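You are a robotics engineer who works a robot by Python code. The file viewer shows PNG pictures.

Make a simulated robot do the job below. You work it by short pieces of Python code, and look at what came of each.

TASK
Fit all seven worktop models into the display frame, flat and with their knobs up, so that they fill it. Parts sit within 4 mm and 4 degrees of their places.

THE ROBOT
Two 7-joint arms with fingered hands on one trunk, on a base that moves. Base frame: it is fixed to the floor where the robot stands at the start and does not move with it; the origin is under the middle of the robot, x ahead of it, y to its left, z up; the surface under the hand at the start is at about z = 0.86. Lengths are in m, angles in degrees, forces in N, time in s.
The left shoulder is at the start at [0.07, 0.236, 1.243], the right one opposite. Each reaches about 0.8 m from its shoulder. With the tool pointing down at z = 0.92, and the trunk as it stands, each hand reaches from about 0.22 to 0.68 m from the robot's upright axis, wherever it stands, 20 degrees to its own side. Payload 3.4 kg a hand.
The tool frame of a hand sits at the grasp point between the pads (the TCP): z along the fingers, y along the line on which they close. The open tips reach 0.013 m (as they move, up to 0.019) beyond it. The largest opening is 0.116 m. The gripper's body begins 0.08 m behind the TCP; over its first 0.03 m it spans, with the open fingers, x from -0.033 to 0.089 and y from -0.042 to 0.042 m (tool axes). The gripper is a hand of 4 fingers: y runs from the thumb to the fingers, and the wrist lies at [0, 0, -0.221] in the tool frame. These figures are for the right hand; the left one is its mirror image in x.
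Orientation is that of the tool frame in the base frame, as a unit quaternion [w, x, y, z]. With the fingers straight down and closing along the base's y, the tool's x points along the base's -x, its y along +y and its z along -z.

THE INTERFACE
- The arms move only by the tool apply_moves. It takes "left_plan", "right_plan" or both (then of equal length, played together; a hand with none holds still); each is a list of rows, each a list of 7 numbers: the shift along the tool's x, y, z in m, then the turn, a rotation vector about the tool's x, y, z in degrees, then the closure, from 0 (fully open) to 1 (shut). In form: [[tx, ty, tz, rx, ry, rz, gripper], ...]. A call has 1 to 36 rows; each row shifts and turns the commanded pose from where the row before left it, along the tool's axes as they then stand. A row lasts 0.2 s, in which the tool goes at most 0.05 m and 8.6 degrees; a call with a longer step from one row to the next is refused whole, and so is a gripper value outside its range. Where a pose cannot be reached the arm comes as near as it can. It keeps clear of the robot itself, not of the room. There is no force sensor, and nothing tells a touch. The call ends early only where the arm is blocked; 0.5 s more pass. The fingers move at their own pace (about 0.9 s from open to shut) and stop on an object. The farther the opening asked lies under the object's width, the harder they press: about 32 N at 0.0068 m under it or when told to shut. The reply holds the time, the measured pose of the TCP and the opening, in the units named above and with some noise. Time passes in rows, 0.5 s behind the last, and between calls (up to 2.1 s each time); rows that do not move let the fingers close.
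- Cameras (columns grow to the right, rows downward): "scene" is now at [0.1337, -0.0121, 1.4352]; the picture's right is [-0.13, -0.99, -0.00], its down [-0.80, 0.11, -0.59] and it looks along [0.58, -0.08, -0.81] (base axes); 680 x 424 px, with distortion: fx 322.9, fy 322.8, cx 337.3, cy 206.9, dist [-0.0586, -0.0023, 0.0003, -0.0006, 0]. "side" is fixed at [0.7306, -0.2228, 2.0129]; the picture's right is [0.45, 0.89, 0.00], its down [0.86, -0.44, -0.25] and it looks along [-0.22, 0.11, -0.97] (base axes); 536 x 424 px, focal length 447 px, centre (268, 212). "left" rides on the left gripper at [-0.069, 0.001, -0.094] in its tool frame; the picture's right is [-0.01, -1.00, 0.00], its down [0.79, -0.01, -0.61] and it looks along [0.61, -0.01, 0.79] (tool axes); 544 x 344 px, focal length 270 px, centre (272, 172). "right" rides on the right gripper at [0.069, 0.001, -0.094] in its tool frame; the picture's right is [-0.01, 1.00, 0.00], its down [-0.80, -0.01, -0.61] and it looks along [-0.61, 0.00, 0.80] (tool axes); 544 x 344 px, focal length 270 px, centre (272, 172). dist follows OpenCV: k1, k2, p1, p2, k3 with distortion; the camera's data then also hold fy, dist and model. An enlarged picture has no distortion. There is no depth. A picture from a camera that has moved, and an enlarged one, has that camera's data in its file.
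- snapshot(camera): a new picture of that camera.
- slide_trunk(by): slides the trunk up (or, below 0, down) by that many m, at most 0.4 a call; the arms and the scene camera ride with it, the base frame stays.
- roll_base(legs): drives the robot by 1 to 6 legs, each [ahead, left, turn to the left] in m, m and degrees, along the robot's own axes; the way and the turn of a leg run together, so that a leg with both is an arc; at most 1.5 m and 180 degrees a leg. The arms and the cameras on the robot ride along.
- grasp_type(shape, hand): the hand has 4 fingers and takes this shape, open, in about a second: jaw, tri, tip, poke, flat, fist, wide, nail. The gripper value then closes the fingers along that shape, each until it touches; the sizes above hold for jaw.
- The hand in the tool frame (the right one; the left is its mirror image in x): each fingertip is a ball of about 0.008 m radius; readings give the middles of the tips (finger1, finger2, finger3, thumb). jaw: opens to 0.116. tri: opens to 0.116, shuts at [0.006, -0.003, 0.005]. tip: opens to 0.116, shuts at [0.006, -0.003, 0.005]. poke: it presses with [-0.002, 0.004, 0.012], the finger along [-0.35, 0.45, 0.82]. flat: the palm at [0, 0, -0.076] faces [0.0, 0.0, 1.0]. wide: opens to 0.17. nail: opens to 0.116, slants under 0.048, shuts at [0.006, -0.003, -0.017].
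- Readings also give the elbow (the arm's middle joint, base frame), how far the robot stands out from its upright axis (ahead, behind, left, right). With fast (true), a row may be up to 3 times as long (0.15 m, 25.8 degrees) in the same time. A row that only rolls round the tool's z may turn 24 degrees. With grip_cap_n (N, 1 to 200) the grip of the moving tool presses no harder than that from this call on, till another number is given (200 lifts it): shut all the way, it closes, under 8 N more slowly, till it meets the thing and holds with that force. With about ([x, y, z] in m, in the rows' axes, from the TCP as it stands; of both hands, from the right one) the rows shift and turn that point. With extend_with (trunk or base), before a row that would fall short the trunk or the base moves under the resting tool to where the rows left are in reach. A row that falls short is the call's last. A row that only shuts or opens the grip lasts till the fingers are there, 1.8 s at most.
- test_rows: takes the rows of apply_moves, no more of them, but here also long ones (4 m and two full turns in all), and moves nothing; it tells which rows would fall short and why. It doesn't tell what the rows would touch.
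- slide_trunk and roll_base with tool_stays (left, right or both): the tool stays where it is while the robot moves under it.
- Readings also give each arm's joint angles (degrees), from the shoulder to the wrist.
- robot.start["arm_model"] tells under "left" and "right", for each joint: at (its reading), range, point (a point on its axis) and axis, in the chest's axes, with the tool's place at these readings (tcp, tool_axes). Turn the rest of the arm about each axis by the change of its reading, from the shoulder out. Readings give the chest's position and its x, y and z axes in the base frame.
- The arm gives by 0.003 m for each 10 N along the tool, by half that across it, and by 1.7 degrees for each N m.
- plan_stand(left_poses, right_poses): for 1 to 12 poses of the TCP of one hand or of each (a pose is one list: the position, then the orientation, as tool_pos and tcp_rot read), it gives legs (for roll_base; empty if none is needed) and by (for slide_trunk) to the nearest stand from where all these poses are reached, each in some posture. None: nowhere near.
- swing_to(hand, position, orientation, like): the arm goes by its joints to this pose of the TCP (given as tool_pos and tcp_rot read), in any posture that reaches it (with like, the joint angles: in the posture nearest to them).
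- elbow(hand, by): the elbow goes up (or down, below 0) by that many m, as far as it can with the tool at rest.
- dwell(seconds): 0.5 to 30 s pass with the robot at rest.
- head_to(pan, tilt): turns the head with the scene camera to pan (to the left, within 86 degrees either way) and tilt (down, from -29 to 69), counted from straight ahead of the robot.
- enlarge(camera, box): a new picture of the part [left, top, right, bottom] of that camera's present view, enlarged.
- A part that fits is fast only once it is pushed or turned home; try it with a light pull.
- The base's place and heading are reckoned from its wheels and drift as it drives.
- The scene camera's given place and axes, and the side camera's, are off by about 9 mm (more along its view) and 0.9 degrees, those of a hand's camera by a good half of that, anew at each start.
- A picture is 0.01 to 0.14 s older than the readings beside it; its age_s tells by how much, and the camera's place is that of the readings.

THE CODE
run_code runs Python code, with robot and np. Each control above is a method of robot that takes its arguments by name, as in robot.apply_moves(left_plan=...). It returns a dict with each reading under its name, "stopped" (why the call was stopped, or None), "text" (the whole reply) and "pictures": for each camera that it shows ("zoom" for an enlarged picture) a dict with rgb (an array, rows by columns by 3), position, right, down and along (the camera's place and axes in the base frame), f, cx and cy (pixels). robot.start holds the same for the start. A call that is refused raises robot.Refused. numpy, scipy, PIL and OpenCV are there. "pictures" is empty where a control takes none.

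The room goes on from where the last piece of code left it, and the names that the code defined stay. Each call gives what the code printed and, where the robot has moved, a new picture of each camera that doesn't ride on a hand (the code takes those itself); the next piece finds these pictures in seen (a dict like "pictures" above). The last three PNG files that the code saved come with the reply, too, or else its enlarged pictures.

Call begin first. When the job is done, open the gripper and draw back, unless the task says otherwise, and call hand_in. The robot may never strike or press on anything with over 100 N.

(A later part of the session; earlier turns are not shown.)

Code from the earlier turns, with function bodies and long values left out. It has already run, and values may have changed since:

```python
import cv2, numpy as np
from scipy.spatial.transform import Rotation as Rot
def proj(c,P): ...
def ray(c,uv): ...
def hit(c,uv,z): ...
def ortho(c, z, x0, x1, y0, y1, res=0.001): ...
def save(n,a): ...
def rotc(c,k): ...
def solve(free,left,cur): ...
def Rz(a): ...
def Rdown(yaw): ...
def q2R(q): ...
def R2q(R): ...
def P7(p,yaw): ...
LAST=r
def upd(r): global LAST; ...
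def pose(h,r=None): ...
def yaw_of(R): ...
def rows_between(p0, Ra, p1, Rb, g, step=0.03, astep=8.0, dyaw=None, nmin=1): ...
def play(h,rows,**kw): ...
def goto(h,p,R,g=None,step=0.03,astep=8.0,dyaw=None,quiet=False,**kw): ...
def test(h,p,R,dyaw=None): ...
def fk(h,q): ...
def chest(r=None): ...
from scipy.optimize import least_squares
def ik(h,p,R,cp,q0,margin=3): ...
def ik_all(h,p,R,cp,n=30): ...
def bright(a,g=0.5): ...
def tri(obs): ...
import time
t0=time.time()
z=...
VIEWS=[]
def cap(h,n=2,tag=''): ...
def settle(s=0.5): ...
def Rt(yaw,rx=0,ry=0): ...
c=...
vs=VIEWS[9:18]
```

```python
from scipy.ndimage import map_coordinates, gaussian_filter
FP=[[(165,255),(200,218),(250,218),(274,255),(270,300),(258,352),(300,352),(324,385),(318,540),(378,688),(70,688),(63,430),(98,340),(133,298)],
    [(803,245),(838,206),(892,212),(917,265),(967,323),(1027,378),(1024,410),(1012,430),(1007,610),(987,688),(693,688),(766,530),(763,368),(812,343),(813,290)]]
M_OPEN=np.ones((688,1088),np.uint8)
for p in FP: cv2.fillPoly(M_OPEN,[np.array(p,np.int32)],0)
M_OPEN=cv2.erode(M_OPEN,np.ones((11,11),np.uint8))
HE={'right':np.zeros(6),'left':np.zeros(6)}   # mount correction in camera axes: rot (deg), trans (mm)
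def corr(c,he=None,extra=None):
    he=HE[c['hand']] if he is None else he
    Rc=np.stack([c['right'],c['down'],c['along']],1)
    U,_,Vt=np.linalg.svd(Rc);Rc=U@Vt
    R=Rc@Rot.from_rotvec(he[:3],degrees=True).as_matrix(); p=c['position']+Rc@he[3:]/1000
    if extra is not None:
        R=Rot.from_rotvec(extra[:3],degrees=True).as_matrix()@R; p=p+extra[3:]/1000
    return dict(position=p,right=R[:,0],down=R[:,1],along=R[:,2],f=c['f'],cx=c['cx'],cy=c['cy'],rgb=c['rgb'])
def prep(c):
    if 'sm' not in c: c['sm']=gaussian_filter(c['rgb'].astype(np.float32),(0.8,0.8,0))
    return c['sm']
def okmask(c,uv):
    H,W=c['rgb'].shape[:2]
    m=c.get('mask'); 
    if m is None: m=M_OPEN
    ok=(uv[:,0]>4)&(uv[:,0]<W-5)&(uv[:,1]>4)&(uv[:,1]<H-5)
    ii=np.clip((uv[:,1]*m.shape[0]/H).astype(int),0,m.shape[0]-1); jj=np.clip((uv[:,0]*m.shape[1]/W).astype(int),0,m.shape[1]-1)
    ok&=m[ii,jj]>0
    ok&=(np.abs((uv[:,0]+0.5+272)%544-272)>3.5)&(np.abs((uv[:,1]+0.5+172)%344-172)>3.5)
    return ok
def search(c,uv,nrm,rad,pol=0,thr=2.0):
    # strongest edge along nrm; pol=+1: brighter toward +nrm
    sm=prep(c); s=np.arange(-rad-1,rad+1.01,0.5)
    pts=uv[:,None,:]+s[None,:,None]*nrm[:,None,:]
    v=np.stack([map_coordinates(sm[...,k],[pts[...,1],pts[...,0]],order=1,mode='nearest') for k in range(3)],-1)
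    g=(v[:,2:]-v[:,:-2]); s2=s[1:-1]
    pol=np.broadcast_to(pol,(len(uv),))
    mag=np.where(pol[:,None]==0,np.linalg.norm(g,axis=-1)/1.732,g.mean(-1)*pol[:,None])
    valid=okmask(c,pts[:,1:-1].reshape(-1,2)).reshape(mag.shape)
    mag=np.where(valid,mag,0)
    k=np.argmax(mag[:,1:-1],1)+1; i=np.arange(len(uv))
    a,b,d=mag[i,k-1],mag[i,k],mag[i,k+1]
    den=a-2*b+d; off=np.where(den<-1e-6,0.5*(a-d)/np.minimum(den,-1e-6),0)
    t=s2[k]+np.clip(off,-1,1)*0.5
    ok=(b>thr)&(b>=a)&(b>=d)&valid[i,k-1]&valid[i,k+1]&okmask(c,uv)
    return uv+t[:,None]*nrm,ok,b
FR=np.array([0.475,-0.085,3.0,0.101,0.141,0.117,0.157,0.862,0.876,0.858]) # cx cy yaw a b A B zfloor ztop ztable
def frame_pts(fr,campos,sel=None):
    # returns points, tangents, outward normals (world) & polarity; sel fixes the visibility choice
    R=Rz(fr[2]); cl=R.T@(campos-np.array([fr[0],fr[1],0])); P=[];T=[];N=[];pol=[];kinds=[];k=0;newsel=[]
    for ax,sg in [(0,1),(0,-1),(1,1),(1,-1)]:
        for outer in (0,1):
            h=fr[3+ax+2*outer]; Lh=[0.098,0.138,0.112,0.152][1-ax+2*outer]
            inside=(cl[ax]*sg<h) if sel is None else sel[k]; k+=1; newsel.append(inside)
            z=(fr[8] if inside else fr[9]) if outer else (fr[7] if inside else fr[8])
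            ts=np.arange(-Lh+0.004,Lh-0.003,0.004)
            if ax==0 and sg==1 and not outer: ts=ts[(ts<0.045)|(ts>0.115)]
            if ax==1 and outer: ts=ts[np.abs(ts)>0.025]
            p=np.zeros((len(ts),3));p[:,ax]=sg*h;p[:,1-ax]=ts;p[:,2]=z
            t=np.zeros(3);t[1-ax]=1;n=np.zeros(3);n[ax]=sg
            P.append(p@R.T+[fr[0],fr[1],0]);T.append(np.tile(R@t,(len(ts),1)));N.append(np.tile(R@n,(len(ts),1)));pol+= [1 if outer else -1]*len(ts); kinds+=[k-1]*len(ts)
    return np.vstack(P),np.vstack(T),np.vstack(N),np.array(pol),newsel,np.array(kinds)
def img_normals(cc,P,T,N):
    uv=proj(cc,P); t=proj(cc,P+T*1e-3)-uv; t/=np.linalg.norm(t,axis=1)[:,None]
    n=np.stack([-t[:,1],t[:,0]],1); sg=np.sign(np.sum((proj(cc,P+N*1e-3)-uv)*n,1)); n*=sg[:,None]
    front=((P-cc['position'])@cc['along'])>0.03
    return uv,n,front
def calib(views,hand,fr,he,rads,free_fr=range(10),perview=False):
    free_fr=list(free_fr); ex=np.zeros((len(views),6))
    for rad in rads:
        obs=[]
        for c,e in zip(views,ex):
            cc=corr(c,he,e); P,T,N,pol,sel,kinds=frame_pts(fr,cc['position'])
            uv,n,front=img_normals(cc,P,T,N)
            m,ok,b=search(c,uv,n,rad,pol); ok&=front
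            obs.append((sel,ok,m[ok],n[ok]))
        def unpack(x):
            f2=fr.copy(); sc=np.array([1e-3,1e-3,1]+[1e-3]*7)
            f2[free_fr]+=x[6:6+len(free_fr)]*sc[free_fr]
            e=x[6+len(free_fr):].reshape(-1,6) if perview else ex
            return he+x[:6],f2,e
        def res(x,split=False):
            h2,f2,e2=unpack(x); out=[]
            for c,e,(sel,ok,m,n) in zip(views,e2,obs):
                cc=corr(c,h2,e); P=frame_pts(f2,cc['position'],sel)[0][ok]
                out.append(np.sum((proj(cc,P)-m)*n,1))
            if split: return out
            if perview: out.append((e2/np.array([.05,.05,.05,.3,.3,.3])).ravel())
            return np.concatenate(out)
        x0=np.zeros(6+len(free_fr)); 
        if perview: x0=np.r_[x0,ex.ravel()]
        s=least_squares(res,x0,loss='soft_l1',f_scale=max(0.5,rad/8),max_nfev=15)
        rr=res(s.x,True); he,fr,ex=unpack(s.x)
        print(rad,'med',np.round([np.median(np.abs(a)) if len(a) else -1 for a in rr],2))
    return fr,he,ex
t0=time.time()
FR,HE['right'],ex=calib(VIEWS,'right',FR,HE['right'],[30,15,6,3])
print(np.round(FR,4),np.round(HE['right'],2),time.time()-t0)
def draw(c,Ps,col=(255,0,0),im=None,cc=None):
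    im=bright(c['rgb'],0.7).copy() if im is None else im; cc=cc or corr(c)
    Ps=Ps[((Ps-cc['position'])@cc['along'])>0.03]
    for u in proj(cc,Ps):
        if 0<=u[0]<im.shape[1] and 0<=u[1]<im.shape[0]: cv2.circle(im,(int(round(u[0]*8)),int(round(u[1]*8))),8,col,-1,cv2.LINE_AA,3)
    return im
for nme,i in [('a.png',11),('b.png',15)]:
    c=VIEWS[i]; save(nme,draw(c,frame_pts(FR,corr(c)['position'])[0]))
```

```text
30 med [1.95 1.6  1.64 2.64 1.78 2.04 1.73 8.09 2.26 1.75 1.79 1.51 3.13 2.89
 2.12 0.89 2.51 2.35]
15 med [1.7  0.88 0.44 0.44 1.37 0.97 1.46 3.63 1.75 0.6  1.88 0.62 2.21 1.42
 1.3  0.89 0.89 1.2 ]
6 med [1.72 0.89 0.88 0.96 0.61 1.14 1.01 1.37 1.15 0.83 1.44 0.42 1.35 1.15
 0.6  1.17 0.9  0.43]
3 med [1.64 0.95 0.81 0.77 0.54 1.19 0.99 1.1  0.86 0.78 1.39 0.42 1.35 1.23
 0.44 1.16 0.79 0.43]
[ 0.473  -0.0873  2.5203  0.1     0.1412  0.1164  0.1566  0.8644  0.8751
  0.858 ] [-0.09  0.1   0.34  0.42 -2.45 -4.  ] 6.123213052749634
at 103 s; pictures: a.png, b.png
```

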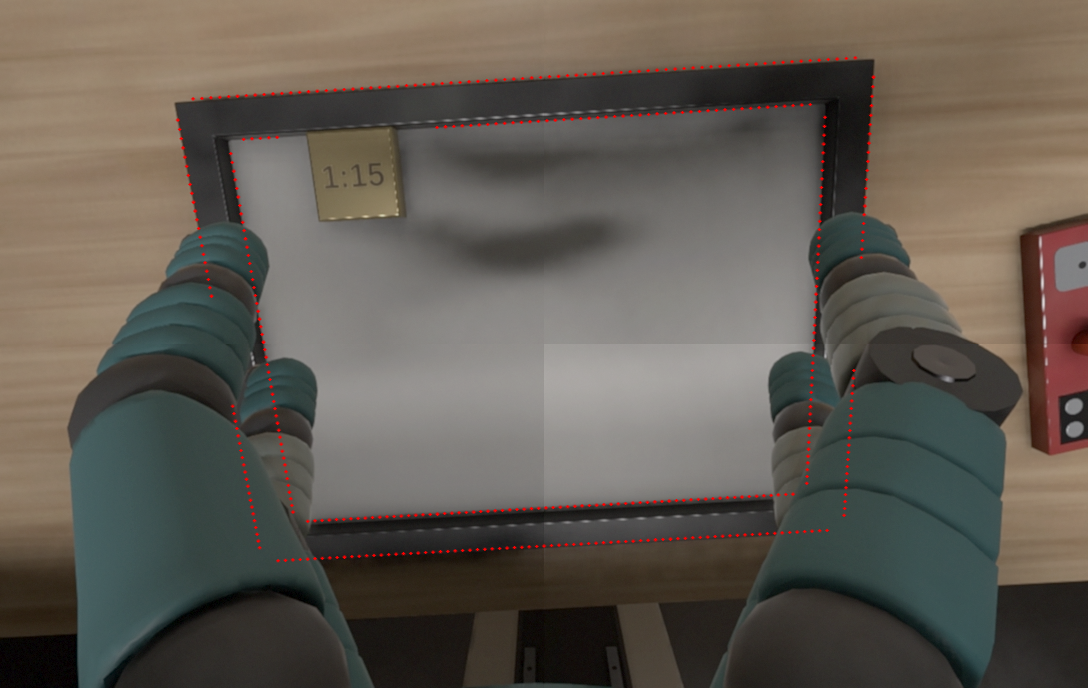

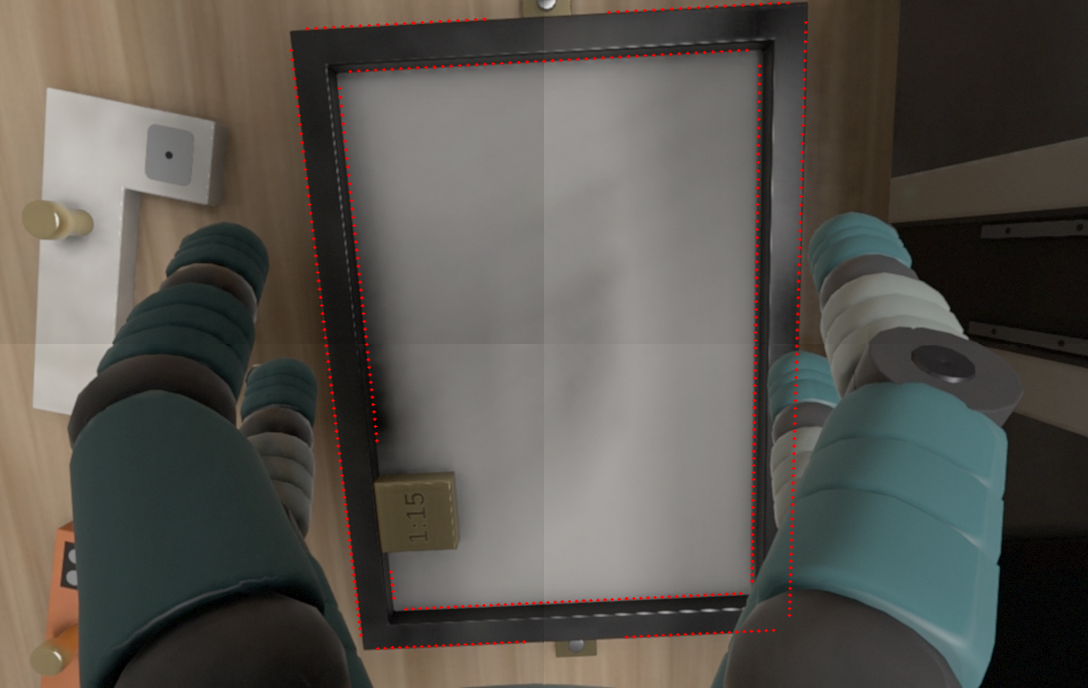

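```python
def calib2(views,fr,he,rads,free_fr=range(10),sig=(0.12,0.8),free_he=True):
    free_fr=list(free_fr); ex=np.zeros((len(views),6)); nf=len(free_fr); sc=np.array([1e-3,1e-3,1]+[1e-3]*7)
    sg=np.array([sig[0]]*3+[sig[1]]*3)
    for rad in rads:
        obs=[]
        for c,e in zip(views,ex):
            cc=corr(c,he,e); P,T,N,pol,sel,kinds=frame_pts(fr,cc['position'])
            uv,n,front=img_normals(cc,P,T,N)
            m,ok,b=search(c,uv,n,rad,pol,thr=4); ok&=front
            obs.append((sel,ok,m[ok],n[ok],kinds[ok]))
        def rv(i,x):
            f2=fr.copy(); f2[free_fr]+=x[6:6+nf]*sc[free_fr]
            sel,ok,m,n,_=obs[i]; cc=corr(views[i],he+x[:6],ex[i]+x[6+nf:])
            return np.sum((proj(cc,frame_pts(f2,cc['position'],sel)[0][ok])-m)*n,1)
        for it in range(2):
            N_=6+nf+6*len(views); Hs=np.zeros((N_,N_)); g=np.zeros(N_); med=[]
            for i in range(len(views)):
                x=np.zeros(12+nf); r0=rv(i,x); J=np.stack([(rv(i,x+0.01*np.eye(12+nf)[k])-r0)/0.01 for k in range(12+nf)],1)
                s0=max(0.4,1.5*np.median(np.abs(r0))); w=1/(1+(r0/s0/2)**2)/(1.0**2)
                idx=np.r_[np.arange(6+nf),6+nf+6*i+np.arange(6)]
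                Hs[np.ix_(idx,idx)]+=J.T@(J*w[:,None]); g[idx]+=J.T@(w*r0)
                k=idx[-6:]; Hs[k,k]+=1/sg**2; g[k]+=ex[i]/sg**2; med.append(np.median(np.abs(r0)))
            Hs[np.arange(6+nf),np.arange(6+nf)]+=1e-2
            if not free_he: Hs[np.arange(6),np.arange(6)]+=1e9
            d=-np.linalg.solve(Hs,g); he=he+d[:6]; fr=fr.copy(); fr[free_fr]+=d[6:6+nf]*sc[free_fr]; ex=ex+d[6+nf:].reshape(-1,6)
        print(rad,'med',np.round(med,2))
    print('sd',np.round(np.sqrt(np.diag(np.linalg.inv(Hs)))[:6+nf],2))
    return fr,he,ex
FR,HE['right'],ex=calib2(VIEWS,FR,HE['right'],[8,5,3,3])
print(np.round(FR,4),np.round(HE['right'],2)); print(np.round(ex,2)); print(ex.std(0))
# compare with the TCP readings
offs=[]
for c,e in zip(VIEWS,ex):
    cc=corr(c,None,e); p,R=c['tcp']; offs.append(np.r_[R.T@(cc['position']-p)*1000,Rot.from_matrix(R.T@np.stack([cc['right'],cc['down'],cc['along']],1)).as_rotvec(degrees=True)])
offs=np.array(offs);print(offs.mean(0),offs.std(0))
print(np.mean([c['off'] for c in VIEWS],0),np.std([c['off'] for c in VIEWS],0))
```

```text
8 med [0.66 0.36 0.77 0.57 0.34 0.94 0.27 0.37 0.71 0.85 0.44 0.33 0.29 0.31
 0.47 0.74 0.73 0.36]
5 med [0.46 0.22 0.69 0.44 0.28 0.97 0.33 0.23 0.61 0.78 0.36 0.33 0.22 0.29
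 0.43 0.64 0.7  0.3 ]
3 med [0.3  0.19 0.58 0.35 0.3  0.99 0.33 0.23 0.54 0.66 0.32 0.35 0.17 0.3
 0.35 0.46 0.6  0.26]
3 med [0.2  0.19 0.41 0.26 0.3  0.97 0.38 0.23 0.48 0.54 0.31 0.35 0.15 0.3
 0.36 0.32 0.38 0.22]
sd [ 0.04  0.09  0.13  0.37  0.61  1.41  0.24  0.25  0.16  0.71  1.    0.83
  1.11  1.34  1.3  10.  ]
[ 0.4736 -0.0872  2.4581  0.0987  0.1394  0.1145  0.1548  0.8665  0.8766
  0.858 ] [-0.09 -0.08  0.29  1.35 -2.11 -2.09]
[[ 0.11  0.   -0.13  0.62 -0.26  1.02]
 [-0.01 -0.    0.02  0.85 -0.23  0.55]
 [ 0.01 -0.09  0.03 -0.48  0.   -0.62]
 [ 0.12 -0.12 -0.04  0.5   0.47 -0.87]
 [ 0.03 -0.03 -0.11 -0.82  0.8  -0.62]
 [ 0.01 -0.02  0.02  0.21  0.94 -0.86]
 [ 0.14 -0.06  0.06  0.18 -0.47  0.16]
 [ 0.08  0.07 -0.04 -0.48  0.96 -0.76]
 [ 0.03 -0.06  0.16 -1.35 -0.33  0.27]
 [ 0.16 -0.15  0.07 -0.19 -0.78  0.33]
 [ 0.06  0.    0.04 -0.39 -0.87  0.36]
 [-0.16  0.13  0.09  1.25  0.65  0.4 ]
 [-0.14  0.01 -0.11  0.32 -0.22  0.07]
 [ 0.19 -0.2   0.2   0.36  0.02  0.71]
 [ 0.15 -0.03  0.08  0.26 -0.63 -0.27]
 [-0.16  0.06 -0.13  0.19  0.52  0.32]
 [ 0.05  0.02 -0.17 -1.19 -0.96  1.15]
 [ 0.14  0.02 -0.02  0.16  0.4  -1.35]]
[0.10490451 0.07818185 0.10104035 0.66378054 0.60996295 0.68843494]
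[ 72.28200304   1.68281549 -93.58319535 -29.23192572 -29.51684221
  87.29533553] [1.01274144 0.91509325 0.83614555 0.17089121 0.12725008 0.09350004]
[ 0.0693518   0.0003023  -0.09320622] [0.00105476 0.00093973 0.00067939]
at 103 s; pictures: none, as the robot has not moved
```

```python
for c,e in zip(VIEWS,ex):
    cc=corr(c,None,e); P,T,N,pol,sel,kinds=frame_pts(FR,cc['position'])
    uv,n,front=img_normals(cc,P,T,N); m,ok,b=search(c,uv,n,5,pol,thr=4); ok&=front
    d=np.sum((m-uv)*n,1)
    print(c['id'],' '.join('%5.1f(%2d)'%(np.median(d[ok&(kinds==k)]),(ok&(kinds==k)).sum()) if (ok&(kinds==k)).sum()>2 else '    -    ' for k in range(8)))
c=VIEWS[5]; save('a.png',draw(c,frame_pts(FR,corr(c)['position'])[0],cc=corr(c,None,ex[5])))
c=VIEWS[11]; save('b.png',cv2.resize(bright(c['rgb'],0.6)[80:240,160:420],None,fx=4,fy=4,interpolation=cv2.INTER_CUBIC))
```

```text
0   0.6(38)  -0.3(55)   0.0(52)   4.5(21)   0.1(47)  -0.1(42)     -         -    
1   0.8(28)  -0.2(48)   0.0(52)     -      -0.1(47)   0.2(42)     -         -    
2   0.4(50)  -0.6(63)  -0.2(31)   5.0(16)   0.3(44)  -0.1(30)   0.3(14)   0.3(14)
3   0.3(42)  -0.3(59)     -         -      -0.0(19)   0.1(10)  -0.0(23)   0.1(15)
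4   0.4(49)  -0.4(48)     -         -       0.0(37)  -0.0(11)   0.1(39)  -0.1(35)
5  -0.2(15)   1.0(36)  -1.1(64)   2.5(25)  -0.1(36)  -0.6(25)  -0.6(14)   0.1(14)
6   0.4( 9)     -      -1.1(67)   0.8(26)  -0.2(46)   0.1(24)  -0.0(44)  -0.1(20)
7     -         -      -0.0(54)   3.4(19)  -0.4(18)   0.4(14)  -0.1(16)   0.2(11)
8   0.5(30)  -2.6(12)  -0.4(60)   2.1(40)  -0.3(22)  -0.1(21)  -0.1(37)  -0.4(21)
9   0.5(44)  -0.6(41)  -0.9(59)   2.4(41)     -         -       0.1(47)  -0.2(41)
10   0.1(17)  -1.8( 8)  -0.7(55)   2.1(38)   0.1(23)   0.1(12)   0.2(47)  -0.1(36)
11  -0.0(49)  -0.2(74)  -0.2(58)   3.9( 9)   0.2( 8)   0.2(11)   0.2(11)   0.2(14)
12  -0.8( 4)     -      -0.3(48)   2.6(19)   0.1(47)  -0.0(38)   0.0(19)     -    
13   0.4( 4)     -      -1.0(47)   0.3(30)  -0.2(14)     -       0.2(45)  -0.3(35)
14  -0.7(20)   1.0(25)   0.4(64)   3.6(19)  -0.1(40)  -0.5(21)  -0.4(19)   0.0(19)
15   0.3(36)  -0.8(57)  -0.4(61)   4.6(20)   0.3(44)   0.2(33)   0.1(47)   0.2(36)
16   0.5(41)  -0.4(61)  -0.2(53)   4.4(21)  -0.0(46)   0.1(42)     -         -    
17   0.9(44)  -0.2(64)  -4.9(11)   0.1(24)   0.1(38)  -0.2(30)     -         -
at 103 s; pictures: a.png, b.png
```

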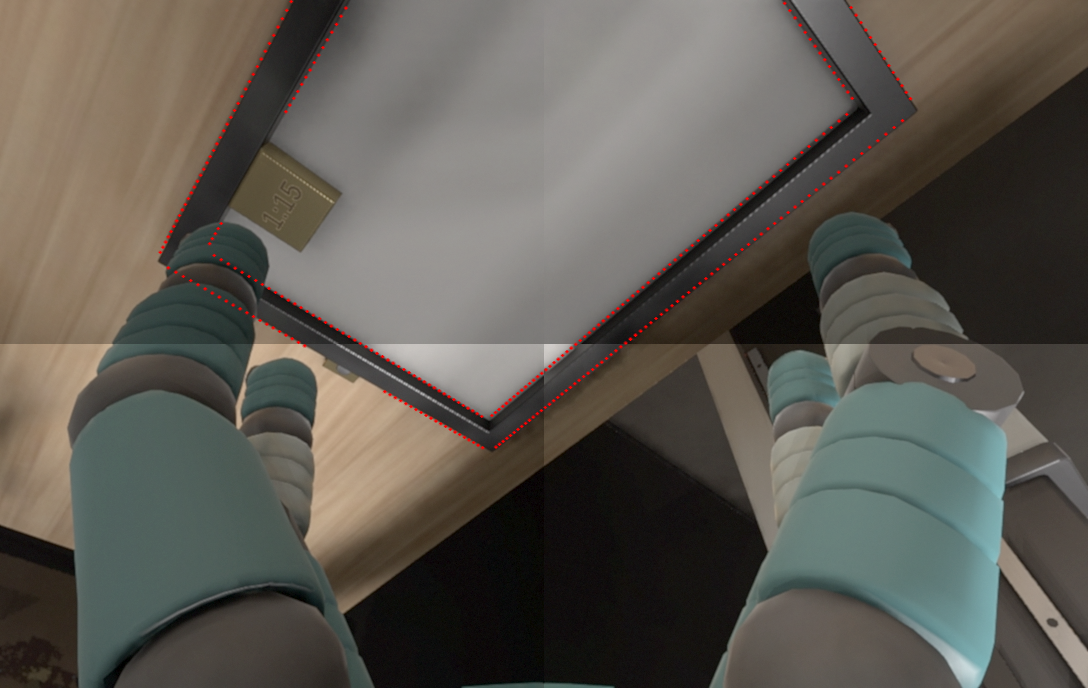

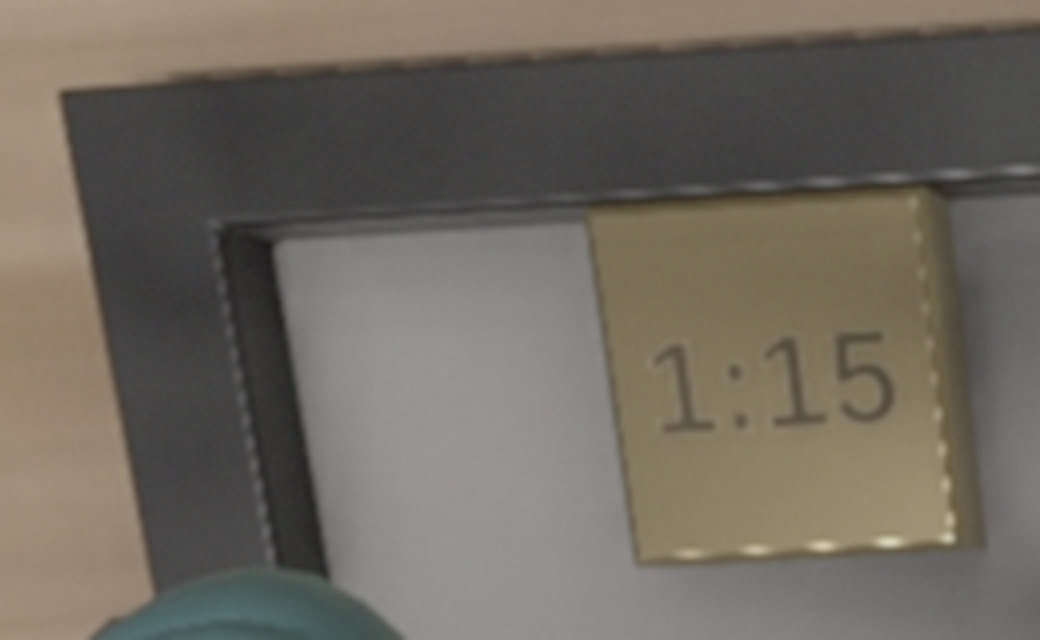

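```python
def prep(c):
    if 'sm2' not in c: c['sm2']=gaussian_filter(c['rgb'].astype(np.float32),(0.7,0.7,0))
    return c['sm2']
_fp=frame_pts
def frame_pts(fr,campos,sel=None):
    P,T,N,pol,sel,kinds=_fp(fr,campos,sel); k=kinds!=3
    return P[k],T[k],N[k],pol[k],sel,kinds[k]
FR,HE['right'],ex=calib2(VIEWS,FR,HE['right'],[8,5,4,3,3])
print(np.round(FR,4),np.round(HE['right'],2)); print(ex.std(0))
for c,e in zip(VIEWS,ex):
    cc=corr(c,None,e); P,T,N,pol,sel,kinds=_fp(FR,cc['position'])
    uv,n,front=img_normals(cc,P,T,N); m,ok,b=search(c,uv,n,5,pol,thr=3); ok&=front
    d=np.sum((m-uv)*n,1)
    print(c['id'],' '.join('%5.1f(%2d)'%(np.median(d[ok&(kinds==k)]),(ok&(kinds==k)).sum()) if (ok&(kinds==k)).sum()>2 else '    -    ' for k in range(8)))
c=VIEWS[15]; im=draw(c,_fp(FR,corr(c)['position'])[0],cc=corr(c,None,ex[15]),im=bright(c['rgb'],0.45).copy())
save('a.png',cv2.resize(im[0:200,600:900],None,fx=3,fy=3,interpolation=cv2.INTER_CUBIC))
save('b.png',cv2.resize(im[0:200,250:550],None,fx=3,fy=3,interpolation=cv2.INTER_CUBIC))
```

```text
8 med [0.11 0.16 0.17 0.15 0.17 0.27 0.13 0.25 0.23 0.1  0.29 0.29 0.14 0.25
 0.57 0.14 0.12 0.11]
5 med [0.08 0.16 0.17 0.1  0.09 0.19 0.13 0.25 0.16 0.09 0.2  0.25 0.11 0.21
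 0.39 0.09 0.11 0.1 ]
4 med [0.09 0.14 0.16 0.09 0.09 0.17 0.11 0.21 0.15 0.08 0.18 0.24 0.1  0.17
 0.28 0.08 0.1  0.1 ]
3 med [0.09 0.13 0.16 0.09 0.09 0.16 0.11 0.22 0.14 0.09 0.18 0.22 0.11 0.17
 0.28 0.08 0.09 0.1 ]
3 med [0.09 0.13 0.16 0.1  0.09 0.16 0.11 0.22 0.13 0.09 0.18 0.21 0.12 0.16
 0.26 0.08 0.09 0.1 ]
sd [ 0.04  0.09  0.13  0.38  0.61  1.41  0.24  0.25  0.16  0.71  1.    0.82
  1.11  1.34  1.29 10.  ]
[ 0.4738 -0.0877  2.6207  0.0984  0.1392  0.1138  0.1548  0.8675  0.8774
  0.858 ] [-0.19  0.03  0.22  0.94 -2.22 -2.71]
[0.06748799 0.05049164 0.05706009 0.50880437 0.45525658 0.41400166]
0   0.1(38)  -0.0(59)   0.0(52)   5.1(14)   0.0(47)  -0.1(42)     -         -    
1  -0.0(28)   0.0(45)   0.0(51)     -      -0.2(47)   0.2(42)     -         -    
2   0.2(50)  -0.0(67)   0.1(31)     -       0.1(44)  -0.2(29)   0.1(14)  -0.0(15)
3  -0.1(43)   0.0(59)     -         -      -0.1(18)   0.2(10)  -0.1(23)   0.1(15)
4   0.1(49)  -0.1(49)     -         -       0.0(37)  -0.0(11)   0.1(42)  -0.1(35)
5  -0.5(15)   2.2(36)   0.0(64)   4.7(38)   0.1(35)  -0.1(25)  -0.2(14)   0.2(14)
6  -0.1( 8)     -      -0.1(67)   3.4(34)   0.0(46)  -0.0(24)   0.0(45)  -0.1(21)
7     -         -       0.0(54)   4.6(36)  -0.3(19)   0.4(14)  -0.2(16)   0.3(11)
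8   0.2(30)  -1.6(14)  -0.0(60)   3.7(40)  -0.1(23)   0.1(21)   0.1(37)  -0.0(21)
9   0.1(44)  -0.1(41)  -0.0(59)   4.5(37)     -         -       0.0(47)  -0.1(40)
10  -0.1(17)  -0.6( 9)  -0.2(55)   3.8(39)   0.1(23)   0.1(12)   0.2(47)   0.0(36)
11  -0.5(49)   0.3(74)   0.0(58)   5.1(20)  -0.1( 8)  -0.1(11)  -0.0(12)  -0.1(14)
12  -0.6( 4)     -      -0.1(49)   3.6(36)   0.0(47)   0.0(38)   0.0(19)     -    
13  -0.0( 8)     -       2.4(46)   3.2(39)   0.0(14)     -       0.1(45)  -0.1(34)
14   0.3(20)   2.9(29)   0.5(64)   4.7(30)  -0.1(39)  -0.4(22)  -0.2(18)  -0.1(19)
15   0.1(38)  -0.0(71)  -0.0(61)   5.1( 5)   0.0(45)   0.0(33)   0.0(47)  -0.1(37)
16  -0.0(41)  -0.0(61)  -0.0(54)   3.7(16)  -0.1(46)   0.1(42)     -         -    
17   0.1(44)  -0.1(65)   0.0(19)   2.3( 4)   0.1(39)  -0.1(30)     -         -
at 103 s; pictures: a.png, b.png
```

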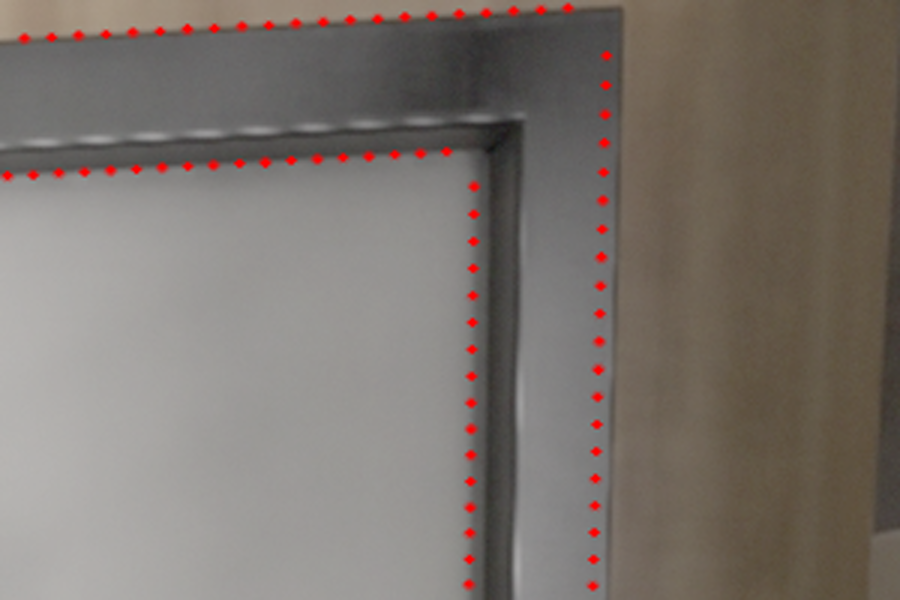

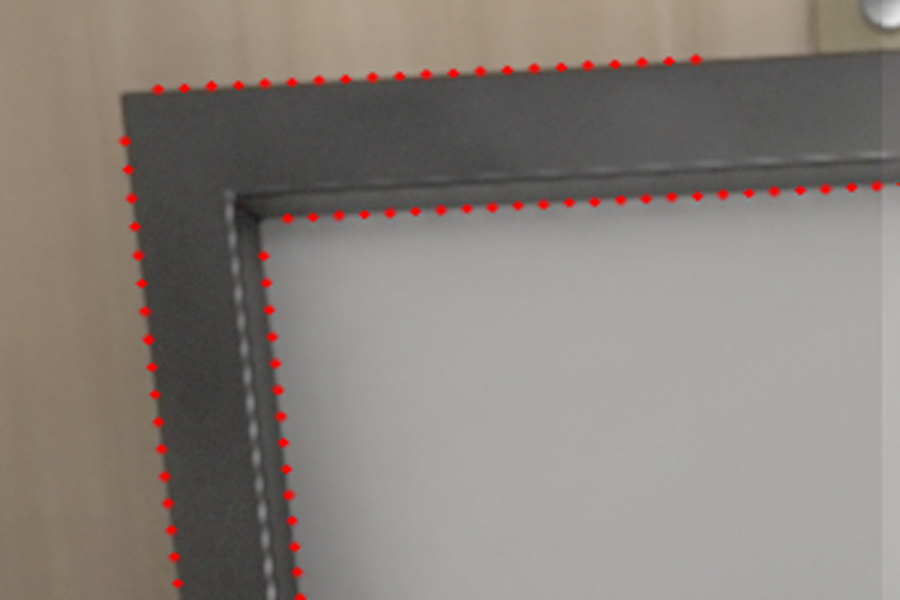

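```python
def frame_pts(fr,campos,sel=None):
    P,T,N,pol,sel,kinds=_fp(fr,campos,sel); k=kinds!=2
    return P[k],T[k],N[k],pol[k],sel,kinds[k]
FR[0]-=0.0012;FR[3]+=0.0012;FR[5]+=0.0012
FR,HE['right'],ex=calib2(VIEWS,FR,HE['right'],[8,5,4,3,3])
print(np.round(FR,4),np.round(HE['right'],2)); print(ex.std(0))
for c,e in zip(VIEWS,ex):
    cc=corr(c,None,e); P,T,N,pol,sel,kinds=_fp(FR,cc['position'])
    uv,n,front=img_normals(cc,P,T,N); m,ok,b=search(c,uv,n,5,pol,thr=3); ok&=front
    d=np.sum((m-uv)*n,1)
    print(c['id'],' '.join('%5.1f(%2d)'%(np.median(d[ok&(kinds==k)]),(ok&(kinds==k)).sum()) if (ok&(kinds==k)).sum()>2 else '    -    ' for k in range(8)))
def camtool(views,ex):
    o=[];Rs=[]
    for c,e in zip(views,ex):
        cc=corr(c,None,e); p,R=c['tcp']; o.append(R.T@(cc['position']-p)); Rs.append(R.T@np.stack([cc['right'],cc['down'],cc['along']],1))
    print('cam in tool',np.mean(o,0),np.std(o,0))
    return np.mean(o,0),Rot.from_matrix(np.array(Rs)).mean().as_matrix()
CT={}
CT['right']=camtool(VIEWS,ex); print(CT['right'][1])
```

```text
8 med [0.1  0.12 0.16 0.11 0.15 0.27 0.11 0.22 0.15 0.1  0.1  0.46 0.09 0.11
 0.44 0.11 0.11 0.09]
5 med [0.07 0.15 0.14 0.08 0.11 0.21 0.06 0.28 0.12 0.08 0.08 0.3  0.07 0.1
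 0.31 0.09 0.11 0.08]
4 med [0.06 0.14 0.13 0.08 0.1  0.2  0.06 0.27 0.12 0.08 0.08 0.27 0.07 0.09
 0.22 0.08 0.11 0.07]
3 med [0.06 0.14 0.13 0.08 0.1  0.19 0.06 0.26 0.12 0.08 0.09 0.27 0.06 0.09
 0.18 0.08 0.11 0.07]
3 med [0.06 0.14 0.13 0.08 0.1  0.19 0.07 0.26 0.13 0.08 0.08 0.26 0.07 0.1
 0.18 0.08 0.1  0.07]
sd [ 0.04  0.1   0.13  0.39  0.62  1.42  0.25  0.26  0.16  0.72  1.    0.83
  1.12  1.34  1.3  10.  ]
[ 0.4724 -0.0877  2.5587  0.0999  0.1394  0.1154  0.155   0.8681  0.878
  0.858 ] [-0.18  0.03  0.28  0.83 -1.88 -3.67]
[0.06884311 0.03899687 0.06932298 0.51236472 0.45637292 0.510373  ]
0   0.1(38)  -0.0(59)  -4.4(41)   0.0(26)   0.0(47)  -0.1(42)     -         -    
1  -0.0(28)  -0.0(46)  -4.8(13)  -0.0(15)  -0.2(47)   0.2(42)     -         -    
2   0.1(50)  -0.1(67)   2.3(16)  -0.1(27)   0.1(42)  -0.1(29)   0.2(14)   0.0(14)
3  -0.1(43)   0.0(59)     -         -      -0.0(19)   0.1(10)  -0.0(22)   0.2(14)
4   0.1(49)  -0.1(50)     -         -       0.0(37)  -0.1(11)   0.1(40)  -0.1(35)
5  -0.4(15)   2.0(36)  -4.2(57)   0.0(42)   0.1(35)  -0.1(25)  -0.2(15)   0.2(14)
6   0.1( 8)     -      -3.5(66)   0.0(37)   0.0(47)  -0.0(23)   0.0(44)  -0.1(21)
7     -         -      -4.8(52)   0.0(38)  -0.3(19)   0.4(15)  -0.2(17)   0.4(11)
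8   0.4(30)  -1.3(14)  -4.4(57)   0.0(42)  -0.1(23)   0.1(21)   0.0(37)  -0.1(21)
9   0.1(44)  -0.1(41)  -4.6(36)   0.0(43)     -         -       0.0(47)  -0.1(41)
10   0.1(17)  -0.5( 9)  -4.3(51)  -0.0(39)  -0.0(22)   0.1(12)   0.1(47)  -0.1(36)
11  -0.5(49)   0.3(74)  -4.7(56)   0.2(27)  -0.1( 8)  -0.0(11)  -0.1(12)  -0.1(14)
12   0.1( 4)     -      -4.1(48)   0.0(36)  -0.0(46)   0.0(38)  -0.0(20)     -    
13   0.1( 8)     -      -0.8(47)   0.0(39)  -0.0(14)     -       0.1(45)  -0.2(35)
14  -0.2(20)   2.4(29)  -3.4(64)   0.8(31)  -0.0(40)  -0.2(22)  -0.3(17)   0.0(19)
15   0.1(38)  -0.0(71)  -5.1( 6)  -0.0(29)   0.0(44)  -0.0(32)   0.1(47)  -0.1(38)
16  -0.1(41)  -0.0(61)  -4.5(35)  -0.0(38)  -0.1(47)   0.1(42)     -         -    
17   0.1(44)  -0.1(65)     -      -0.0(25)   0.1(38)  -0.1(30)     -         -    
cam in tool [ 0.0730688   0.00116825 -0.09498451] [0.00085034 0.00090175 0.00049326]
[[-0.012784   -0.79282075 -0.60932079]
 [ 0.9999136  -0.01200058 -0.00536431]
 [-0.00305926 -0.60933673  0.79290566]]
at 103 s; pictures: none, as the robot has not moved
```

```python
def rgo(p,yw,**k):
    y0=yaw_of(pose('right')[1]); y0=(y0+50)%360-50
    return goto('right',p,Rt(yw,k.pop('rx',0),k.pop('ry',0)),dyaw=yw-y0,**k)
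def lgo(p,yw,**k):
    y0=yaw_of(pose('left')[1]); y0=(y0+150)%360-150
    return goto('left',p,Rt(yw,k.pop('rx',0),k.pop('ry',0)),dyaw=yw-y0,**k)
def go(h,p,yw,**k): return (rgo if h=='right' else lgo)(p,yw,**k)
for p,yw in [([0.50,-0.30,1.05],90),([0.50,-0.25,1.16],90),([0.50,-0.18,1.17],100),([0.52,-0.30,0.98],90)]:
    r=rgo(p,yw)
    if r['stopped']: break
    settle(); c=cap('right')
rgo([0.52,-0.45,1.05],90)
nR=len(VIEWS)
for p,yw,rx,ry in [([0.50,0.12,1.0],90,0,0),([0.50,0.05,1.15],90,0,0),([0.48,-0.04,1.04],90,0,0),([0.48,-0.04,0.97],90,0,0),([0.48,-0.04,1.02],90,0,-25),([0.48,-0.04,1.04],135,0,0),([0.48,-0.06,1.04],175,0,0),([0.50,-0.04,1.04],45,0,0),([0.52,-0.09,1.04],0,0,0),([0.50,-0.09,1.02],0,0,-25),([0.52,-0.09,1.02],0,20,0),([0.52,-0.09,1.02],0,-20,0),([0.50,-0.09,1.02],-45,0,0),([0.48,-0.12,1.02],-90,0,0)]:
    t=test('left',p,Rt(yw,rx,ry)).split('\n')[0]
    if 'every row' not in t: print('skip',t); continue
    r=lgo(p,yw,rx=rx,ry=ry,astep=7)
    if r['stopped']: break
    settle(); c=cap('left')
lgo([0.55,0.15,1.05],0)
vs=VIEWS[nR:nR+9]
save('a.png',np.vstack([np.hstack([cv2.resize(vs[i*3+j]['rgb'],(544,344)) for j in range(3)]) for i in range(3)]))
```

```text
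right at [ 0.5005 -0.3011  1.0515] err mm [ 0.5 -1.1  1.5] rot err [-0.49  0.16  0.  ] j [126.6, 57.3, -121.4, 133.7, -75.9, 78.0, 69.3] w 0.1157
right at [ 0.5027 -0.249   1.1624] err mm [2.7 1.  2.4] rot err [-0.08  0.08  0.  ] j [134.9, 46.1, -108.5, 123.5, -56.6, 86.8, 71.2] w 0.1157
right at [ 0.4974 -0.1802  1.1673] err mm [-2.6 -0.2 -2.7] rot err [-0.24 -0.1  -0.18] j [132.9, 32.2, -104.0, 117.3, -53.8, 83.8, 68.5] w 0.1157
right at [ 0.5224 -0.301   0.9814] err mm [ 2.4 -1.   1.4] rot err [0.08 0.08 0.16] j [117.7, 53.3, -127.1, 128.9, -85.9, 68.9, 69.1] w 0.1157
right at [ 0.5163 -0.4496  1.0491] err mm [-3.7  0.4 -0.9] rot err [ 0.08 -0.08 -0.32] j [125.4, 87.1, -120.2, 127.6, -85.7, 92.9, 40.3] w 0.1157
left at [0.502  0.1203 1.0026] err mm [2.  0.3 2.6] rot err [-0.   -0.16  0.16] j [85.4, 74.0, -89.6, 135.6, -93.9, 87.8, 62.2] w 0.1159
left at [0.4991 0.0507 1.1512] err mm [-0.9  0.7  1.2] rot err [-0.08 -0.08  0.  ] j [102.2, 55.0, -75.9, 127.8, -69.4, 104.0, 76.7] w 0.1159
left at [ 0.4783 -0.0411  1.0376] err mm [-1.7 -1.1 -2.4] rot err [ 0.16  0.16 -0.32] j [92.5, 37.3, -88.9, 129.8, -86.9, 90.9, 92.5] w 0.1159
left at [ 0.4802 -0.0397  0.9706] err mm [0.2 0.3 0.6] rot err [ 0.32 -0.16  0.24] j [85.6, 37.1, -96.4, 128.7, -98.8, 85.4, 92.6] w 0.1159
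left at [ 0.4808 -0.0397  1.0192] err mm [ 0.8  0.3 -0.8] rot err [-0.25  0.25 -0.03] j [99.2, 15.7, -101.2, 115.3, -81.9, 103.0, 98.5] w 0.1159
left at [ 0.4802 -0.0396  1.0393] err mm [ 0.2  0.4 -0.7] rot err [ 0.02 -0.26 -0.28] j [103.2, 37.3, -98.1, 129.9, -82.3, 83.2, 136.4] w 0.1159
left at [ 0.48   -0.0607  1.041 ] err mm [ 0.  -0.7  1. ] rot err [ 0.22 -0.12  0.19] j [129.6, 24.1, -120.2, 127.0, -65.5, 61.4, 172.2] w 0.1159
left at [ 0.5015 -0.039   1.0391] err mm [ 1.5  1.  -0.9] rot err [-0.13  0.32  0.03] j [116.1, 34.3, -110.7, 125.4, -74.9, 73.6, 40.4] w 0.1159
left at [ 0.5186 -0.0906  1.0409] err mm [-1.4 -0.6  0.9] rot err [-0.11 -0.23 -0.46] j [110.9, 23.7, -105.5, 115.1, -75.5, 76.1, -3.1] w 0.1159
left at [ 0.501  -0.0896  1.0204] err mm [1.  0.4 0.4] rot err [ 0.2  -0.07  0.16] j [118.0, 16.9, -113.0, 134.9, -104.1, 72.8, 29.9] w 0.1159
left at [ 0.5191 -0.0913  1.0205] err mm [-0.9 -1.3  0.5] rot err [-0.28  0.06  0.34] j [106.4, 40.1, -109.2, 124.7, -81.2, 56.0, -8.9] w 0.1159
left at [ 0.5198 -0.0876  1.0195] err mm [-0.2  2.4 -0.5] rot err [ 0.15  0.15 -0.21] j [112.3, 5.5, -112.2, 102.6, -71.3, 87.0, -1.1] w 0.1159
left at [ 0.5008 -0.0902  1.0192] err mm [ 0.8 -0.2 -0.8] rot err [ 0.02 -0.26  0.08] j [109.2, 23.7, -107.1, 119.3, -79.1, 73.7, -43.2] w 0.1159
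left at [ 0.4787 -0.1201  1.0215] err mm [-1.3 -0.1  1.5] rot err [-0.24  0.24 -0.24] j [106.4, 18.1, -103.2, 118.4, -79.8, 75.5, -82.9] w 0.1159
left at [0.5504 0.1488 1.0483] err mm [ 0.4 -1.2 -1.7] rot err [0.   0.34 0.  ] j [117.3, 69.9, -114.4, 123.2, -81.5, 86.5, -38.6] w 0.1159
at 153 s; pictures: scene, side, a.png
```

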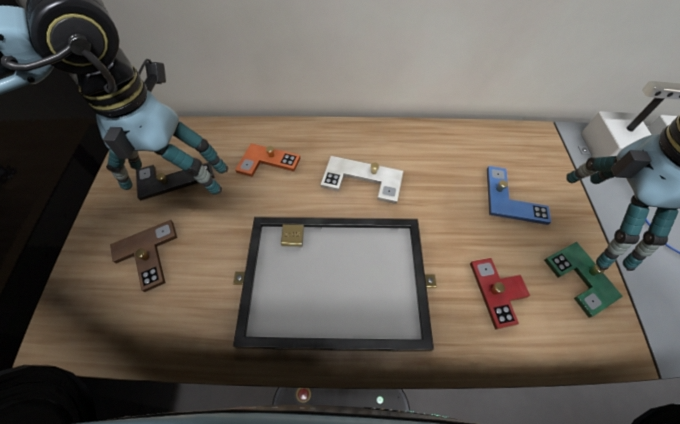

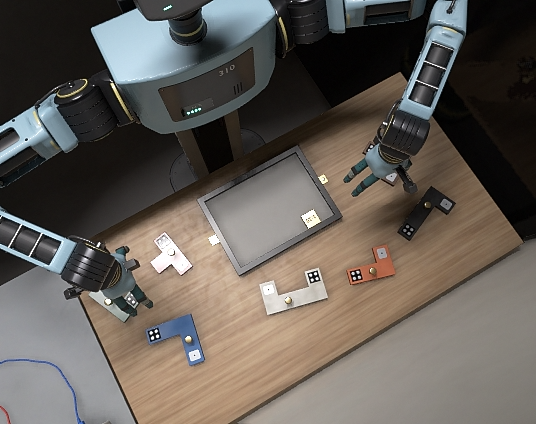

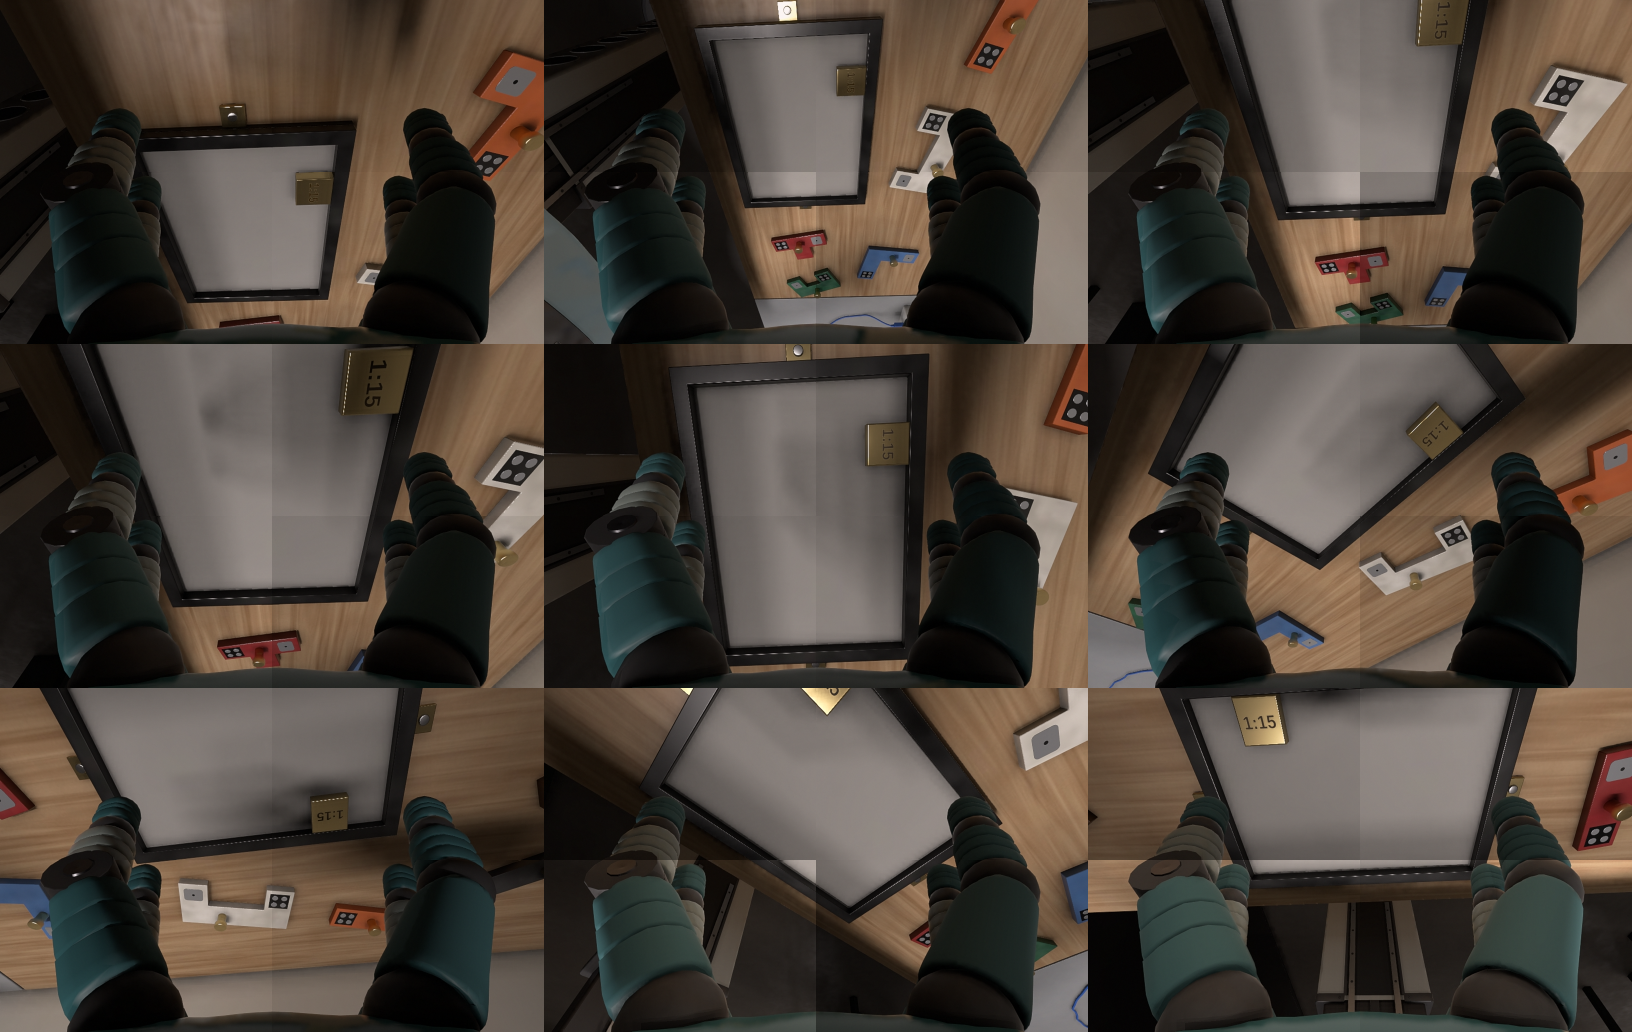

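```python
M_L=cv2.erode(M_OPEN[:,::-1].copy(),np.ones((21,21),np.uint8)); M_L[635:]=0
for c in VIEWS[nR:]: c['mask']=M_L
VR=VIEWS[:nR]; VL=VIEWS[nR:]
FR_R,HE['right'],exR=calib2(VR,FR,HE['right'],[8,5,4,3,3],sig=(0.08,0.6))
print(np.round(FR_R,4),np.round(HE['right'],2)); print(exR.std(0)); CT['right']=camtool(VR,exR)
f,h,_=calib(VL,'left',FR_R,HE['left'],[30,15,8],free_fr=[0,1,2])
print(np.round(f,4),np.round(h,2))
FR_L,HE['left'],exL=calib2(VL,f,h,[8,5,4,3,3],sig=(0.08,0.6))
print(np.round(FR_L,4),np.round(HE['left'],2)); print(exL.std(0)); CT['left']=camtool(VL,exL)
```

```text
8 med [0.1  0.13 0.15 0.11 0.14 0.2  0.07 0.21 0.15 0.1  0.12 0.55 0.08 0.12
 0.43 0.1  0.11 0.09 0.08 0.17 0.19 0.12]
5 med [0.06 0.15 0.13 0.09 0.1  0.2  0.07 0.26 0.15 0.07 0.08 0.29 0.07 0.1
 0.29 0.09 0.12 0.07 0.07 0.16 0.19 0.1 ]
4 med [0.06 0.14 0.13 0.08 0.1  0.19 0.06 0.25 0.14 0.07 0.08 0.26 0.07 0.09
 0.26 0.08 0.12 0.07 0.07 0.16 0.19 0.1 ]
3 med [0.06 0.14 0.13 0.09 0.1  0.2  0.07 0.24 0.14 0.07 0.08 0.25 0.07 0.09
 0.25 0.09 0.12 0.07 0.06 0.16 0.19 0.1 ]
3 med [0.06 0.14 0.13 0.09 0.1  0.19 0.07 0.24 0.14 0.07 0.08 0.25 0.07 0.09
 0.24 0.08 0.12 0.07 0.06 0.16 0.19 0.1 ]
sd [0.03 0.06 0.08 0.3  0.47 0.74 0.18 0.19 0.1  0.2  0.28 0.23 0.3  0.77
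 0.77 0.79]
[ 0.4723 -0.0876  2.4686  0.1004  0.1401  0.1159  0.1557  0.867   0.877
  0.8584] [-0.18 -0.03  0.36  1.09 -2.01 -4.08]
[0.05022804 0.04267058 0.05492442 0.5227627  0.47955362 0.50028325]
cam in tool [ 0.07339423  0.00145733 -0.09516413] [0.00081412 0.00087991 0.00046836]
30 med [ 0.52  1.07  0.48  0.42  1.1   1.41  0.64  2.75  2.3   2.46  3.08 12.43
  3.89  2.09]
15 med [0.39 0.49 0.5  0.57 0.58 0.88 0.36 1.05 0.58 0.97 2.16 2.45 1.6  1.03]
8 med [0.36 0.48 0.51 0.75 0.42 0.85 0.5  0.72 0.31 1.26 1.75 2.02 0.62 0.75]
[ 0.4728 -0.0875  2.9768  0.1004  0.1401  0.1159  0.1557  0.867   0.877
  0.8584] [ 0.29 -0.21 -0.    0.84 -0.15 -5.99]
8 med [0.18 0.2  0.12 0.21 0.12 0.32 0.12 0.26 0.11 0.51 0.1  0.09 0.23 0.14]
5 med [0.16 0.2  0.08 0.19 0.08 0.15 0.1  0.12 0.09 0.38 0.09 0.09 0.21 0.09]
4 med [0.14 0.21 0.08 0.17 0.08 0.13 0.09 0.11 0.09 0.34 0.09 0.07 0.21 0.08]
3 med [0.13 0.23 0.08 0.16 0.08 0.12 0.09 0.12 0.09 0.32 0.1  0.07 0.2  0.08]
3 med [0.12 0.23 0.07 0.16 0.07 0.11 0.09 0.12 0.09 0.3  0.1  0.07 0.2  0.08]
sd [0.03 0.08 0.11 0.36 0.57 0.98 0.22 0.24 0.13 0.3  0.41 0.34 0.46 0.97
 0.96 1.  ]
[ 0.4725 -0.0875  2.643   0.1008  0.1406  0.1165  0.1564  0.8687  0.8789
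  0.8601] [ 0.22 -0.18  0.39  0.14  0.58 -8.69]
[0.04792708 0.03070423 0.04897223 0.43639462 0.37828394 0.43834735]
cam in tool [-0.07399979  0.00020127 -0.10139534] [0.00102974 0.00081606 0.00065832]
at 153 s; pictures: none, as the robot has not moved
```

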